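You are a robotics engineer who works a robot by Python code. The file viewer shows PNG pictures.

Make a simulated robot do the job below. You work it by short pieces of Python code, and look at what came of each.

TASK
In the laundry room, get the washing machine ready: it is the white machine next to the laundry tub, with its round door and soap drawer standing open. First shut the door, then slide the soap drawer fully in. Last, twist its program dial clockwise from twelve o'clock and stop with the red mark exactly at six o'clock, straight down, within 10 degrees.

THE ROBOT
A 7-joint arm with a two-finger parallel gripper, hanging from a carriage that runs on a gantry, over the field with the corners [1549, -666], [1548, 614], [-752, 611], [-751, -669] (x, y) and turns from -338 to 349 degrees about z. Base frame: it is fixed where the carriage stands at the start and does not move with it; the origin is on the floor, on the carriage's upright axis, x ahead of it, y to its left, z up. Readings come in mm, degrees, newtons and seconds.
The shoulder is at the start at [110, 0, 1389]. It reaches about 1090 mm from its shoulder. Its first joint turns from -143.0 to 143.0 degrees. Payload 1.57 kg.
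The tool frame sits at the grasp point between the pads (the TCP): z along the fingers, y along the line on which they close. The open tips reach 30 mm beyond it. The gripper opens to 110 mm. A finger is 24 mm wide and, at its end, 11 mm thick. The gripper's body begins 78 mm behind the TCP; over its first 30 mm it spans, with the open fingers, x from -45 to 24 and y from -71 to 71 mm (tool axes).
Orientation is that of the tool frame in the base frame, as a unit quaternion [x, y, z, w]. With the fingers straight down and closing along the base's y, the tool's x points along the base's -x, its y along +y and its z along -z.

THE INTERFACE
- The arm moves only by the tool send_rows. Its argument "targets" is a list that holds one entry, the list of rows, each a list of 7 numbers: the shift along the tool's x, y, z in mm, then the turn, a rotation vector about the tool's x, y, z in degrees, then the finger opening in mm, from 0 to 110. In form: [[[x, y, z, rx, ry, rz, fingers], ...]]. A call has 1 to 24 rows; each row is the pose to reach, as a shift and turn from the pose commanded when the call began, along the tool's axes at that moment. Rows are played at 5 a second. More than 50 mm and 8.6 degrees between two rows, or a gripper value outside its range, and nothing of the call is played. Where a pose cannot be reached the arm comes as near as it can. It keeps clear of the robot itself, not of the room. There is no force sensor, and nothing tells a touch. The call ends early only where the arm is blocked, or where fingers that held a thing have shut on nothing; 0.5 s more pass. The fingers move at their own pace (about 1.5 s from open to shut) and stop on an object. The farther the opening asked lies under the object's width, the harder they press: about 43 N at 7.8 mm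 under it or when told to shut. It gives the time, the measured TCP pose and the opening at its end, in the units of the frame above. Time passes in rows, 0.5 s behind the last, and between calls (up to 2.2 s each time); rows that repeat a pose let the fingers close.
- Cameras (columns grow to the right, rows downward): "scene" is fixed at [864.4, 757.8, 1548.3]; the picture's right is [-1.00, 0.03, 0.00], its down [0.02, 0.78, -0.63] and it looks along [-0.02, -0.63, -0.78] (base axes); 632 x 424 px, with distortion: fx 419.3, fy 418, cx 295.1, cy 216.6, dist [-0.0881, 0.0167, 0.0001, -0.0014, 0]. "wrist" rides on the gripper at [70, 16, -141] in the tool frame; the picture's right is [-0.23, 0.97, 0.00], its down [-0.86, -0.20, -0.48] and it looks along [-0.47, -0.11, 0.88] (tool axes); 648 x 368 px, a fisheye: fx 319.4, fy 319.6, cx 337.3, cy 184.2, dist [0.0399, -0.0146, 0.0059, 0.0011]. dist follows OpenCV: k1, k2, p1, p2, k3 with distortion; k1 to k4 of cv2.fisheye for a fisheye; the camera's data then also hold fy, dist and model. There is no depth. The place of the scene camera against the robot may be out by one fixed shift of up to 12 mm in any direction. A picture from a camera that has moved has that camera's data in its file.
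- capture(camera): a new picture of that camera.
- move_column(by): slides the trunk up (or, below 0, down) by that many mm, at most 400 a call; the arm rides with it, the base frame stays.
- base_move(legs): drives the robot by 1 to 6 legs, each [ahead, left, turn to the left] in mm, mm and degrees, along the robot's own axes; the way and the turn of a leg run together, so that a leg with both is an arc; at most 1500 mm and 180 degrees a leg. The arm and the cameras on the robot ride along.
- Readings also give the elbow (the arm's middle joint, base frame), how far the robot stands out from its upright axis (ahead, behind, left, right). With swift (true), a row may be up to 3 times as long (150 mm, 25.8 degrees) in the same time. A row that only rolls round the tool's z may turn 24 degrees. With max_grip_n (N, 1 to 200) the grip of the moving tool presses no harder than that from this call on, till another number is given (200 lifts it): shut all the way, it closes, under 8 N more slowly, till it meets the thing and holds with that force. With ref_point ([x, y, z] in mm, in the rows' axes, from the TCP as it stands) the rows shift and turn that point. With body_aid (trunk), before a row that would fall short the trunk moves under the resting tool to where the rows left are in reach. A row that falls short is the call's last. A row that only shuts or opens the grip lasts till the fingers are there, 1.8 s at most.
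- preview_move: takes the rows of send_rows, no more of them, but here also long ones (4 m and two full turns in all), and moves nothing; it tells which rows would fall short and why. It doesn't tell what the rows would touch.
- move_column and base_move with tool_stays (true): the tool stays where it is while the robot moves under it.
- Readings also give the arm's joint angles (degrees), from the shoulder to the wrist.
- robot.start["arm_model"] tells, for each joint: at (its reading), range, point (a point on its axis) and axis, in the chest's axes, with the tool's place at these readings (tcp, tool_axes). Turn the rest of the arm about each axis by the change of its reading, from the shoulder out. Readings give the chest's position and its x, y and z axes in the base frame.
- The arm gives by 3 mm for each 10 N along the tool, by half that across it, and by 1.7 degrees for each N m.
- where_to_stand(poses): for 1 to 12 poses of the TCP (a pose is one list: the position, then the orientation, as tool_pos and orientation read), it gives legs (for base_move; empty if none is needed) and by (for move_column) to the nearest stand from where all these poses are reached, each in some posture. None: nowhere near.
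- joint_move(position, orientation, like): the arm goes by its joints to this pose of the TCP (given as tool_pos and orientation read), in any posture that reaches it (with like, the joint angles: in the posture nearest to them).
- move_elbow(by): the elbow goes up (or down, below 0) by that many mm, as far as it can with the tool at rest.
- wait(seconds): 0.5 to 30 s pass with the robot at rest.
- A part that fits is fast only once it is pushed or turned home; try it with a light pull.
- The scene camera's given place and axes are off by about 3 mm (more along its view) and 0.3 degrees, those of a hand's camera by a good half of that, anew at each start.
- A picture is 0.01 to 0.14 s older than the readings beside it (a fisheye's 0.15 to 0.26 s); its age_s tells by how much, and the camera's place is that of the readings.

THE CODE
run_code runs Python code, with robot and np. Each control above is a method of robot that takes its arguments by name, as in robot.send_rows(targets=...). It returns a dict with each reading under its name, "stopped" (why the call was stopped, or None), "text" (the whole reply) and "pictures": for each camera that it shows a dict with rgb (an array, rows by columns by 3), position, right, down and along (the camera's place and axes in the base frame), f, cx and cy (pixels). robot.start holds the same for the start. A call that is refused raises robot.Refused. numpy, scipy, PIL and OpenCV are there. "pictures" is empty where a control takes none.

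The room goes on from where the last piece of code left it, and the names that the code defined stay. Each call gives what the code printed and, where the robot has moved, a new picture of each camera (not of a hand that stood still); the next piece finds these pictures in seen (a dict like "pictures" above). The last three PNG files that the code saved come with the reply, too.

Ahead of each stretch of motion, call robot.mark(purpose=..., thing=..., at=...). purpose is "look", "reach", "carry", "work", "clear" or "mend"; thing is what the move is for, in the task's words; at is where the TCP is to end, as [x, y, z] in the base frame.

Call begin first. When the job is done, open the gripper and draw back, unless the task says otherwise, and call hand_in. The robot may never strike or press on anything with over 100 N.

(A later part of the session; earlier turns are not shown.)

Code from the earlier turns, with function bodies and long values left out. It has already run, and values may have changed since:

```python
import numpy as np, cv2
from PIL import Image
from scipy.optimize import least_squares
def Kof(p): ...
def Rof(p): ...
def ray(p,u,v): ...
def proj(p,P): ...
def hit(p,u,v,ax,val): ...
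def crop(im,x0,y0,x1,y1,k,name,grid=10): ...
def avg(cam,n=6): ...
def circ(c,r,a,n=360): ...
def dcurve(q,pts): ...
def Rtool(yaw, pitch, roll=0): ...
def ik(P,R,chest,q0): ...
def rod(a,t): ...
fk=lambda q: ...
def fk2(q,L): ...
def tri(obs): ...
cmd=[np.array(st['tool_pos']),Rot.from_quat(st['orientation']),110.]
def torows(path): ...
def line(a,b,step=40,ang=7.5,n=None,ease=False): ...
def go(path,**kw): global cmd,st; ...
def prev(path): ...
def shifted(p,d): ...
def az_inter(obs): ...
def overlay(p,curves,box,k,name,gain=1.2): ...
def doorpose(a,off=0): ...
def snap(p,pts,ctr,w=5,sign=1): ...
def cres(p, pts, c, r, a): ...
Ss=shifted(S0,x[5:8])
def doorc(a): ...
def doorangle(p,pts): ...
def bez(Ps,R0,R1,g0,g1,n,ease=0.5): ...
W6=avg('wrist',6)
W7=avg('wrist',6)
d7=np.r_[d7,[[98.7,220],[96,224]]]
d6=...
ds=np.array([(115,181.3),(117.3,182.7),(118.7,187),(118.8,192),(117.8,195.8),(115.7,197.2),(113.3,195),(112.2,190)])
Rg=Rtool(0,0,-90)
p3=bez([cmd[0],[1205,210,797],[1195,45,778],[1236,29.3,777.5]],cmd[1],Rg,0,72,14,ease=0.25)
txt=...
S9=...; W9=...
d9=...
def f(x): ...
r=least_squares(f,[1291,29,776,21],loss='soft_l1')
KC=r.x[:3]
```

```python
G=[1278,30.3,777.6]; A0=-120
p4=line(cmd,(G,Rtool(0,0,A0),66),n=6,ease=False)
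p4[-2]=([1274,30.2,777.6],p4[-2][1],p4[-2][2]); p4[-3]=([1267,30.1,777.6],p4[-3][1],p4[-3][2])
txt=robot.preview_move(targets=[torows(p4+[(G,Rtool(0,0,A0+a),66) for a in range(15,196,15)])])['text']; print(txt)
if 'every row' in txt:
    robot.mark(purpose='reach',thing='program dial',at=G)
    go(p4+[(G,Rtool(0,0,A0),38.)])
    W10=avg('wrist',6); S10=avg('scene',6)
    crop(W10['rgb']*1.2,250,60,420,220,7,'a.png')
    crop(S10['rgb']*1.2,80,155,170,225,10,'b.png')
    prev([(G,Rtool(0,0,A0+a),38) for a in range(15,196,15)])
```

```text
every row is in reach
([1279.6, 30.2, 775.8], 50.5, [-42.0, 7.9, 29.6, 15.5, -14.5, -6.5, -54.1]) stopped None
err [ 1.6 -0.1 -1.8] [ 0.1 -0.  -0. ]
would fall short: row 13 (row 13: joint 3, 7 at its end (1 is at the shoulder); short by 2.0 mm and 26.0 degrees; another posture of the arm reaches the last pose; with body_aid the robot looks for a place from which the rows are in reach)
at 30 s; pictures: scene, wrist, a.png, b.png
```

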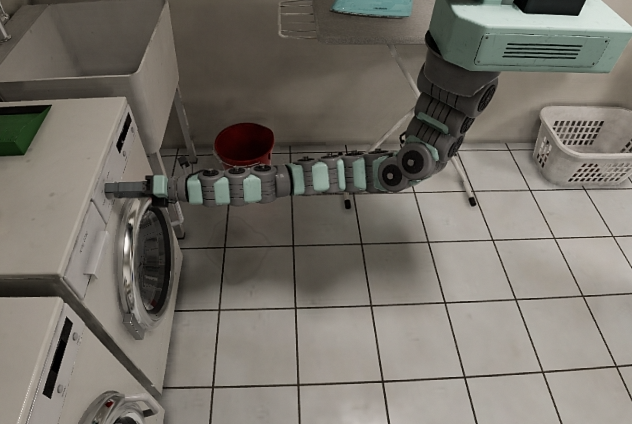

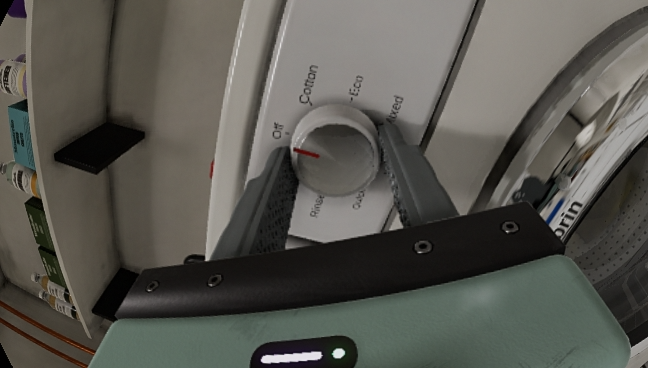

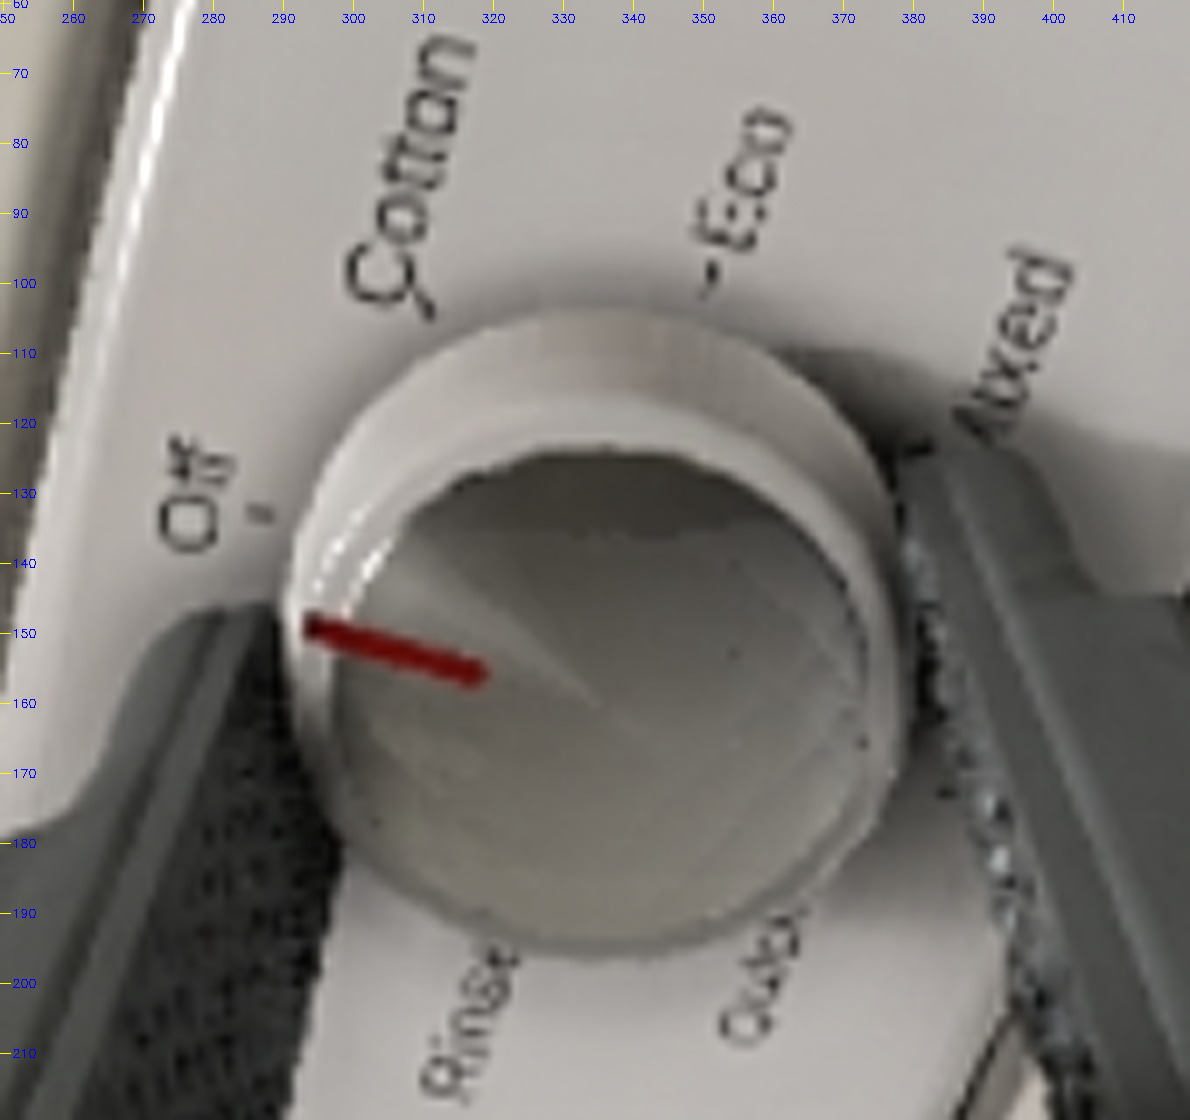

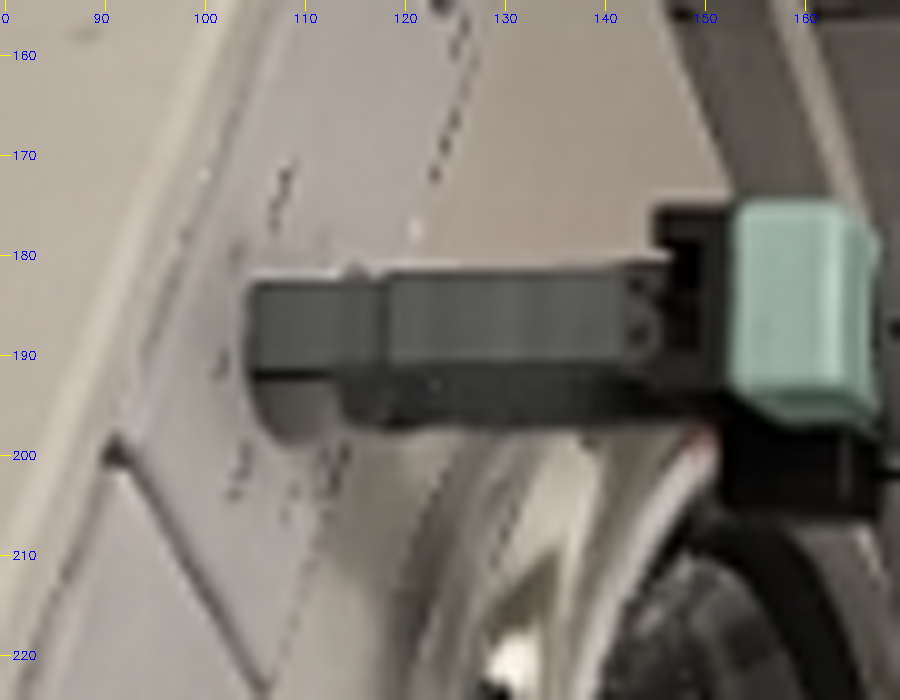

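```python
def markangle(p):
    im=p['rgb'].astype(float); w=im[...,0]-np.maximum(im[...,1],im[...,2])
    c=proj(p,KC)[0]; vv,uu=np.nonzero(w>25); m=np.hypot(uu-c[0],vv-c[1])<52; uu,vv=uu[m],vv[m]
    P=np.array([hit(p,a,b,0,KC[0]) for a,b in zip(uu,vv)]); ww=w[vv,uu]
    mu=np.average(P,0,ww); d=(mu-KC)[1:]; e=np.linalg.eigh(np.cov(P[:,1:].T,aweights=ww))[1][:,1]; e=e*np.sign(e@d)
    return len(uu),np.degrees(np.arctan2(-d[0],d[1]))%360,np.degrees(np.arctan2(-e[0],e[1]))%360
print(markangle(W9),markangle(W10))
angs=[5,15,29,44,59,74,89,104,119,134,148,160,170,176.5,179.9]
rows=[[0,0,0,0,0,float(a),38.] for a in angs]
txt=robot.preview_move(targets=[rows])['text']; print(txt)
if 'every row' in txt:
    robot.mark(purpose='work',thing='program dial',at=G)
    path=[(G,Rtool(0,0,A0+a),38.) for a in angs]
    assert np.allclose(torows(path),rows,atol=1e-3)
    go(path)
    W11=avg('wrist',6); print(markangle(W11))
    crop(W11['rgb']*1.2,250,60,420,220,7,'a.png')
```

```text
(88, np.float64(358.34051783959825), np.float64(359.79674071739294)) (127, np.float64(2.930051947851821), np.float64(0.9316679960986016))
every row is in reach
([1277.0, 26.0, 777.9], 50.0, [25.0, 9.0, -23.5, 17.7, -2.6, -5.5, 21.3]) stopped None
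err [-1.  -4.3  0.3] [-0.5 -0.2 -0.4]
(96, np.float64(169.185445035374), np.float64(180.53614554822073))
at 34 s; pictures: scene, wrist, a.png
```

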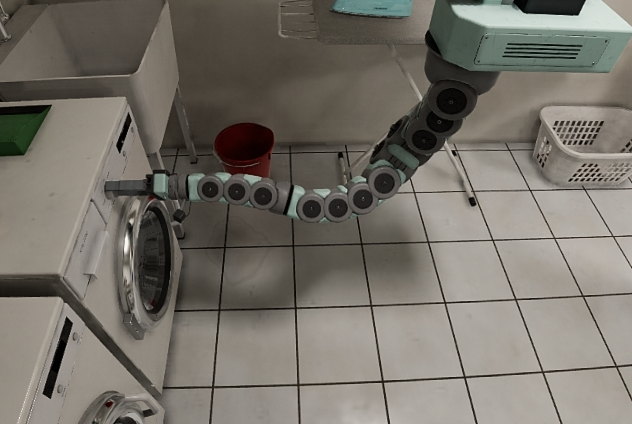

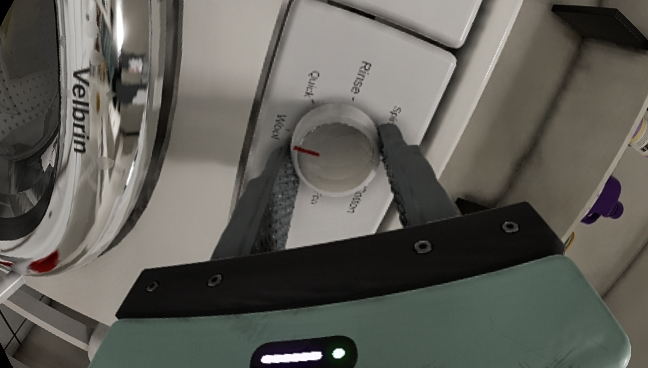

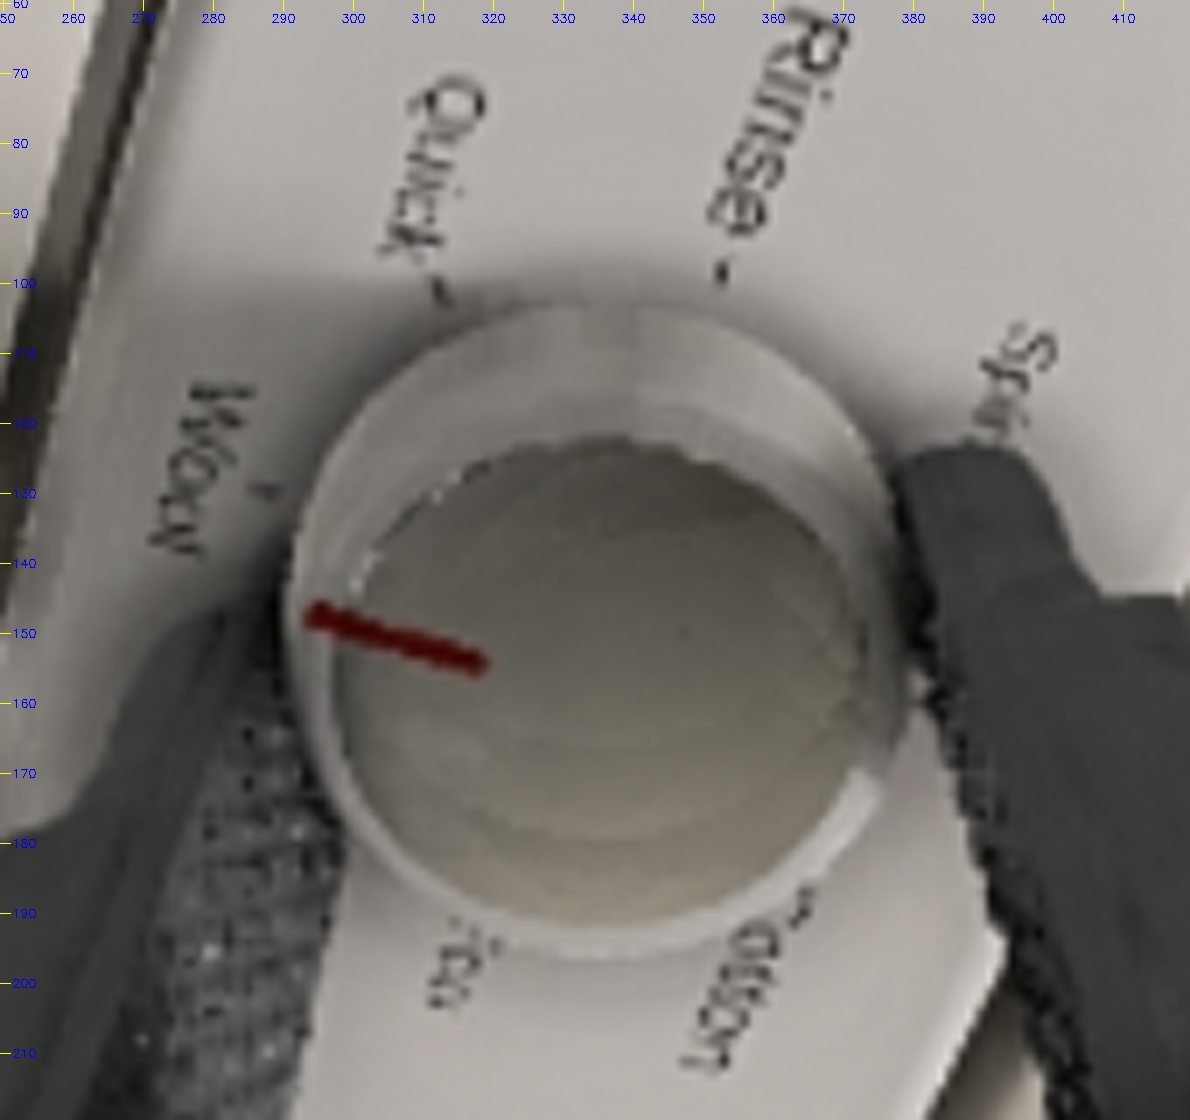

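```python
Re=cmd[1]
robot.mark(purpose='clear',thing='program dial',at=[1140,30.3,777.6])
path=[(G,Re,80.)]+[([x,G[1],G[2]],Re,80.) for x in (1268,1245,1212,1178,1152,1140)]
txt=robot.preview_move(targets=[torows(path)])['text']; print(txt)
if 'every row' in txt:
    go(path)
    W12=avg('wrist',6); S12=avg('scene',6); print(markangle(W12))
    # upright view of the panel from the wrist picture
    ys=np.linspace(130,-70,800); zs=np.linspace(850,700,600); Y,Z=np.meshgrid(ys,zs)
    uv=proj(W12,np.c_[np.full(Y.size,KC[0]),Y.ravel(),Z.ravel()]).reshape(600,800,2).astype(np.float32)
    Image.fromarray(np.clip(cv2.remap(W12['rgb']*1.3,uv[...,0],uv[...,1],cv2.INTER_CUBIC),0,255).astype(np.uint8)).save('a.png')
    Image.fromarray(np.hstack([crop(S['rgb']*1.2,50,160,195,345,5,None) for S in (S9,S12)])).save('b.png')
```

```text
every row is in reach
([1140.5, 29.7, 775.3], 79.9, [7.2, 1.7, -22.4, 29.3, 2.3, -11.9, 13.6]) stopped None
err [ 0.5 -0.6 -2.3] [0.1 0.3 0.1]
(56, np.float64(165.86349235892757), np.float64(179.7597960692334))
at 36 s; pictures: scene, wrist, a.png, b.png
```

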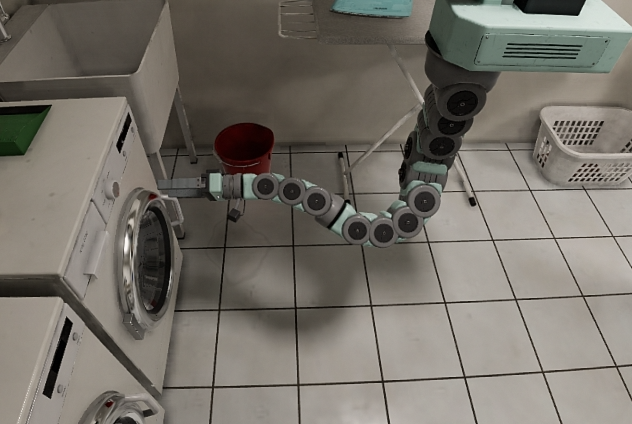

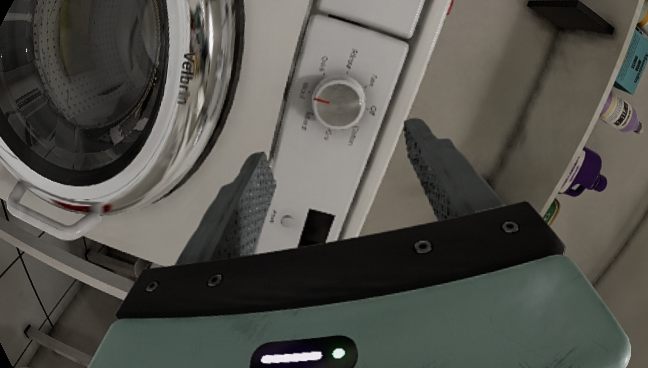

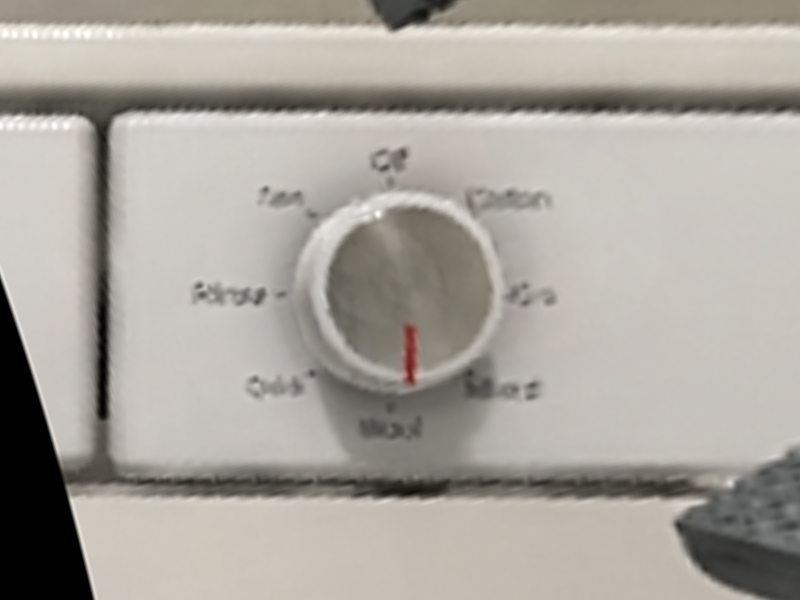

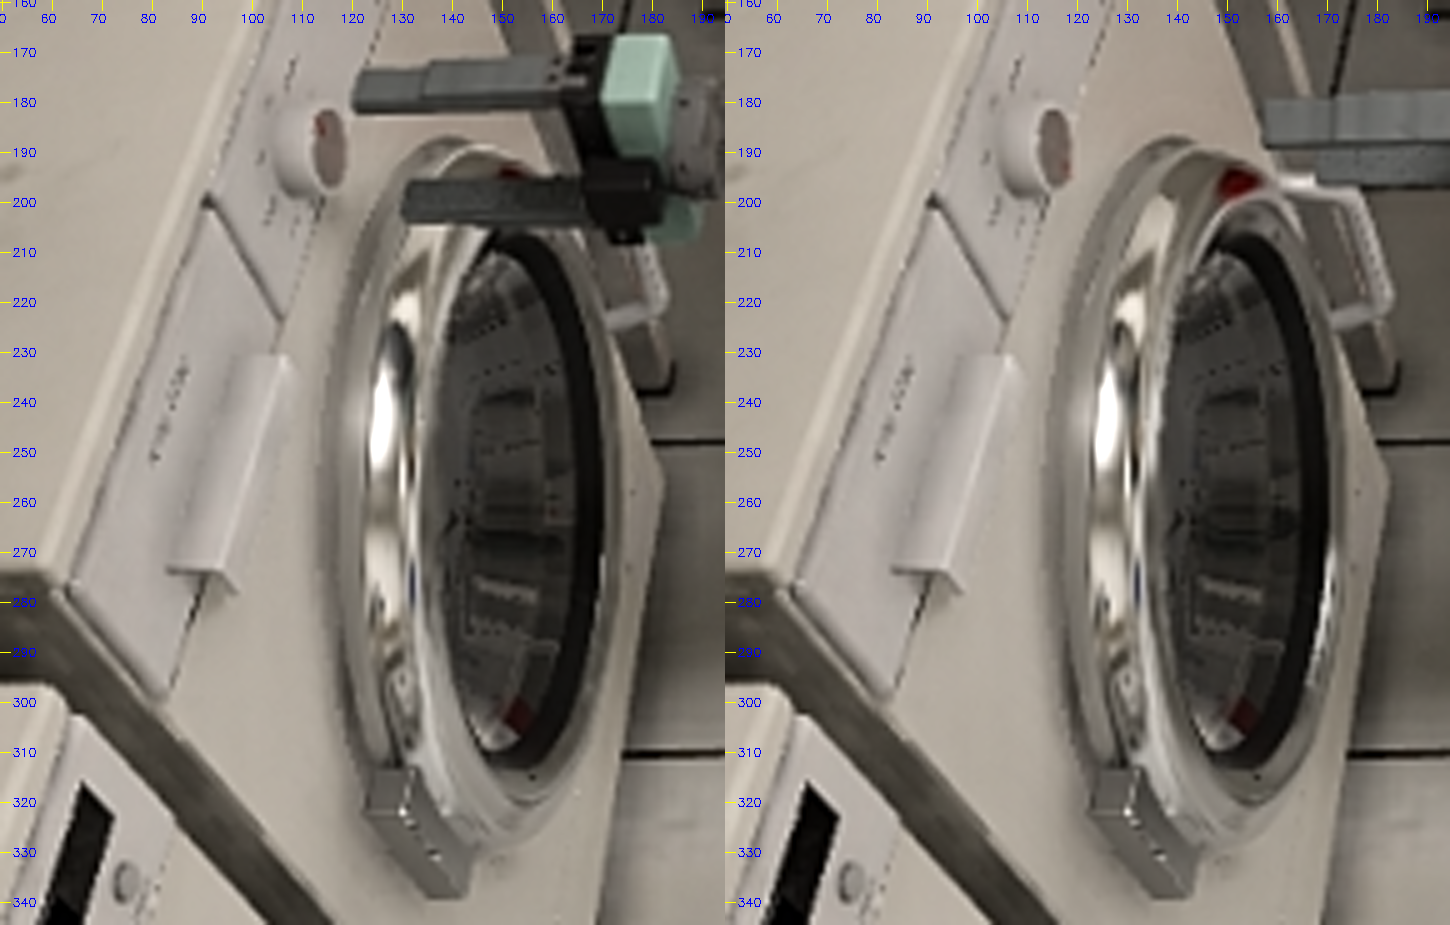

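Request:
hand_in()

```text
Handed in.
```

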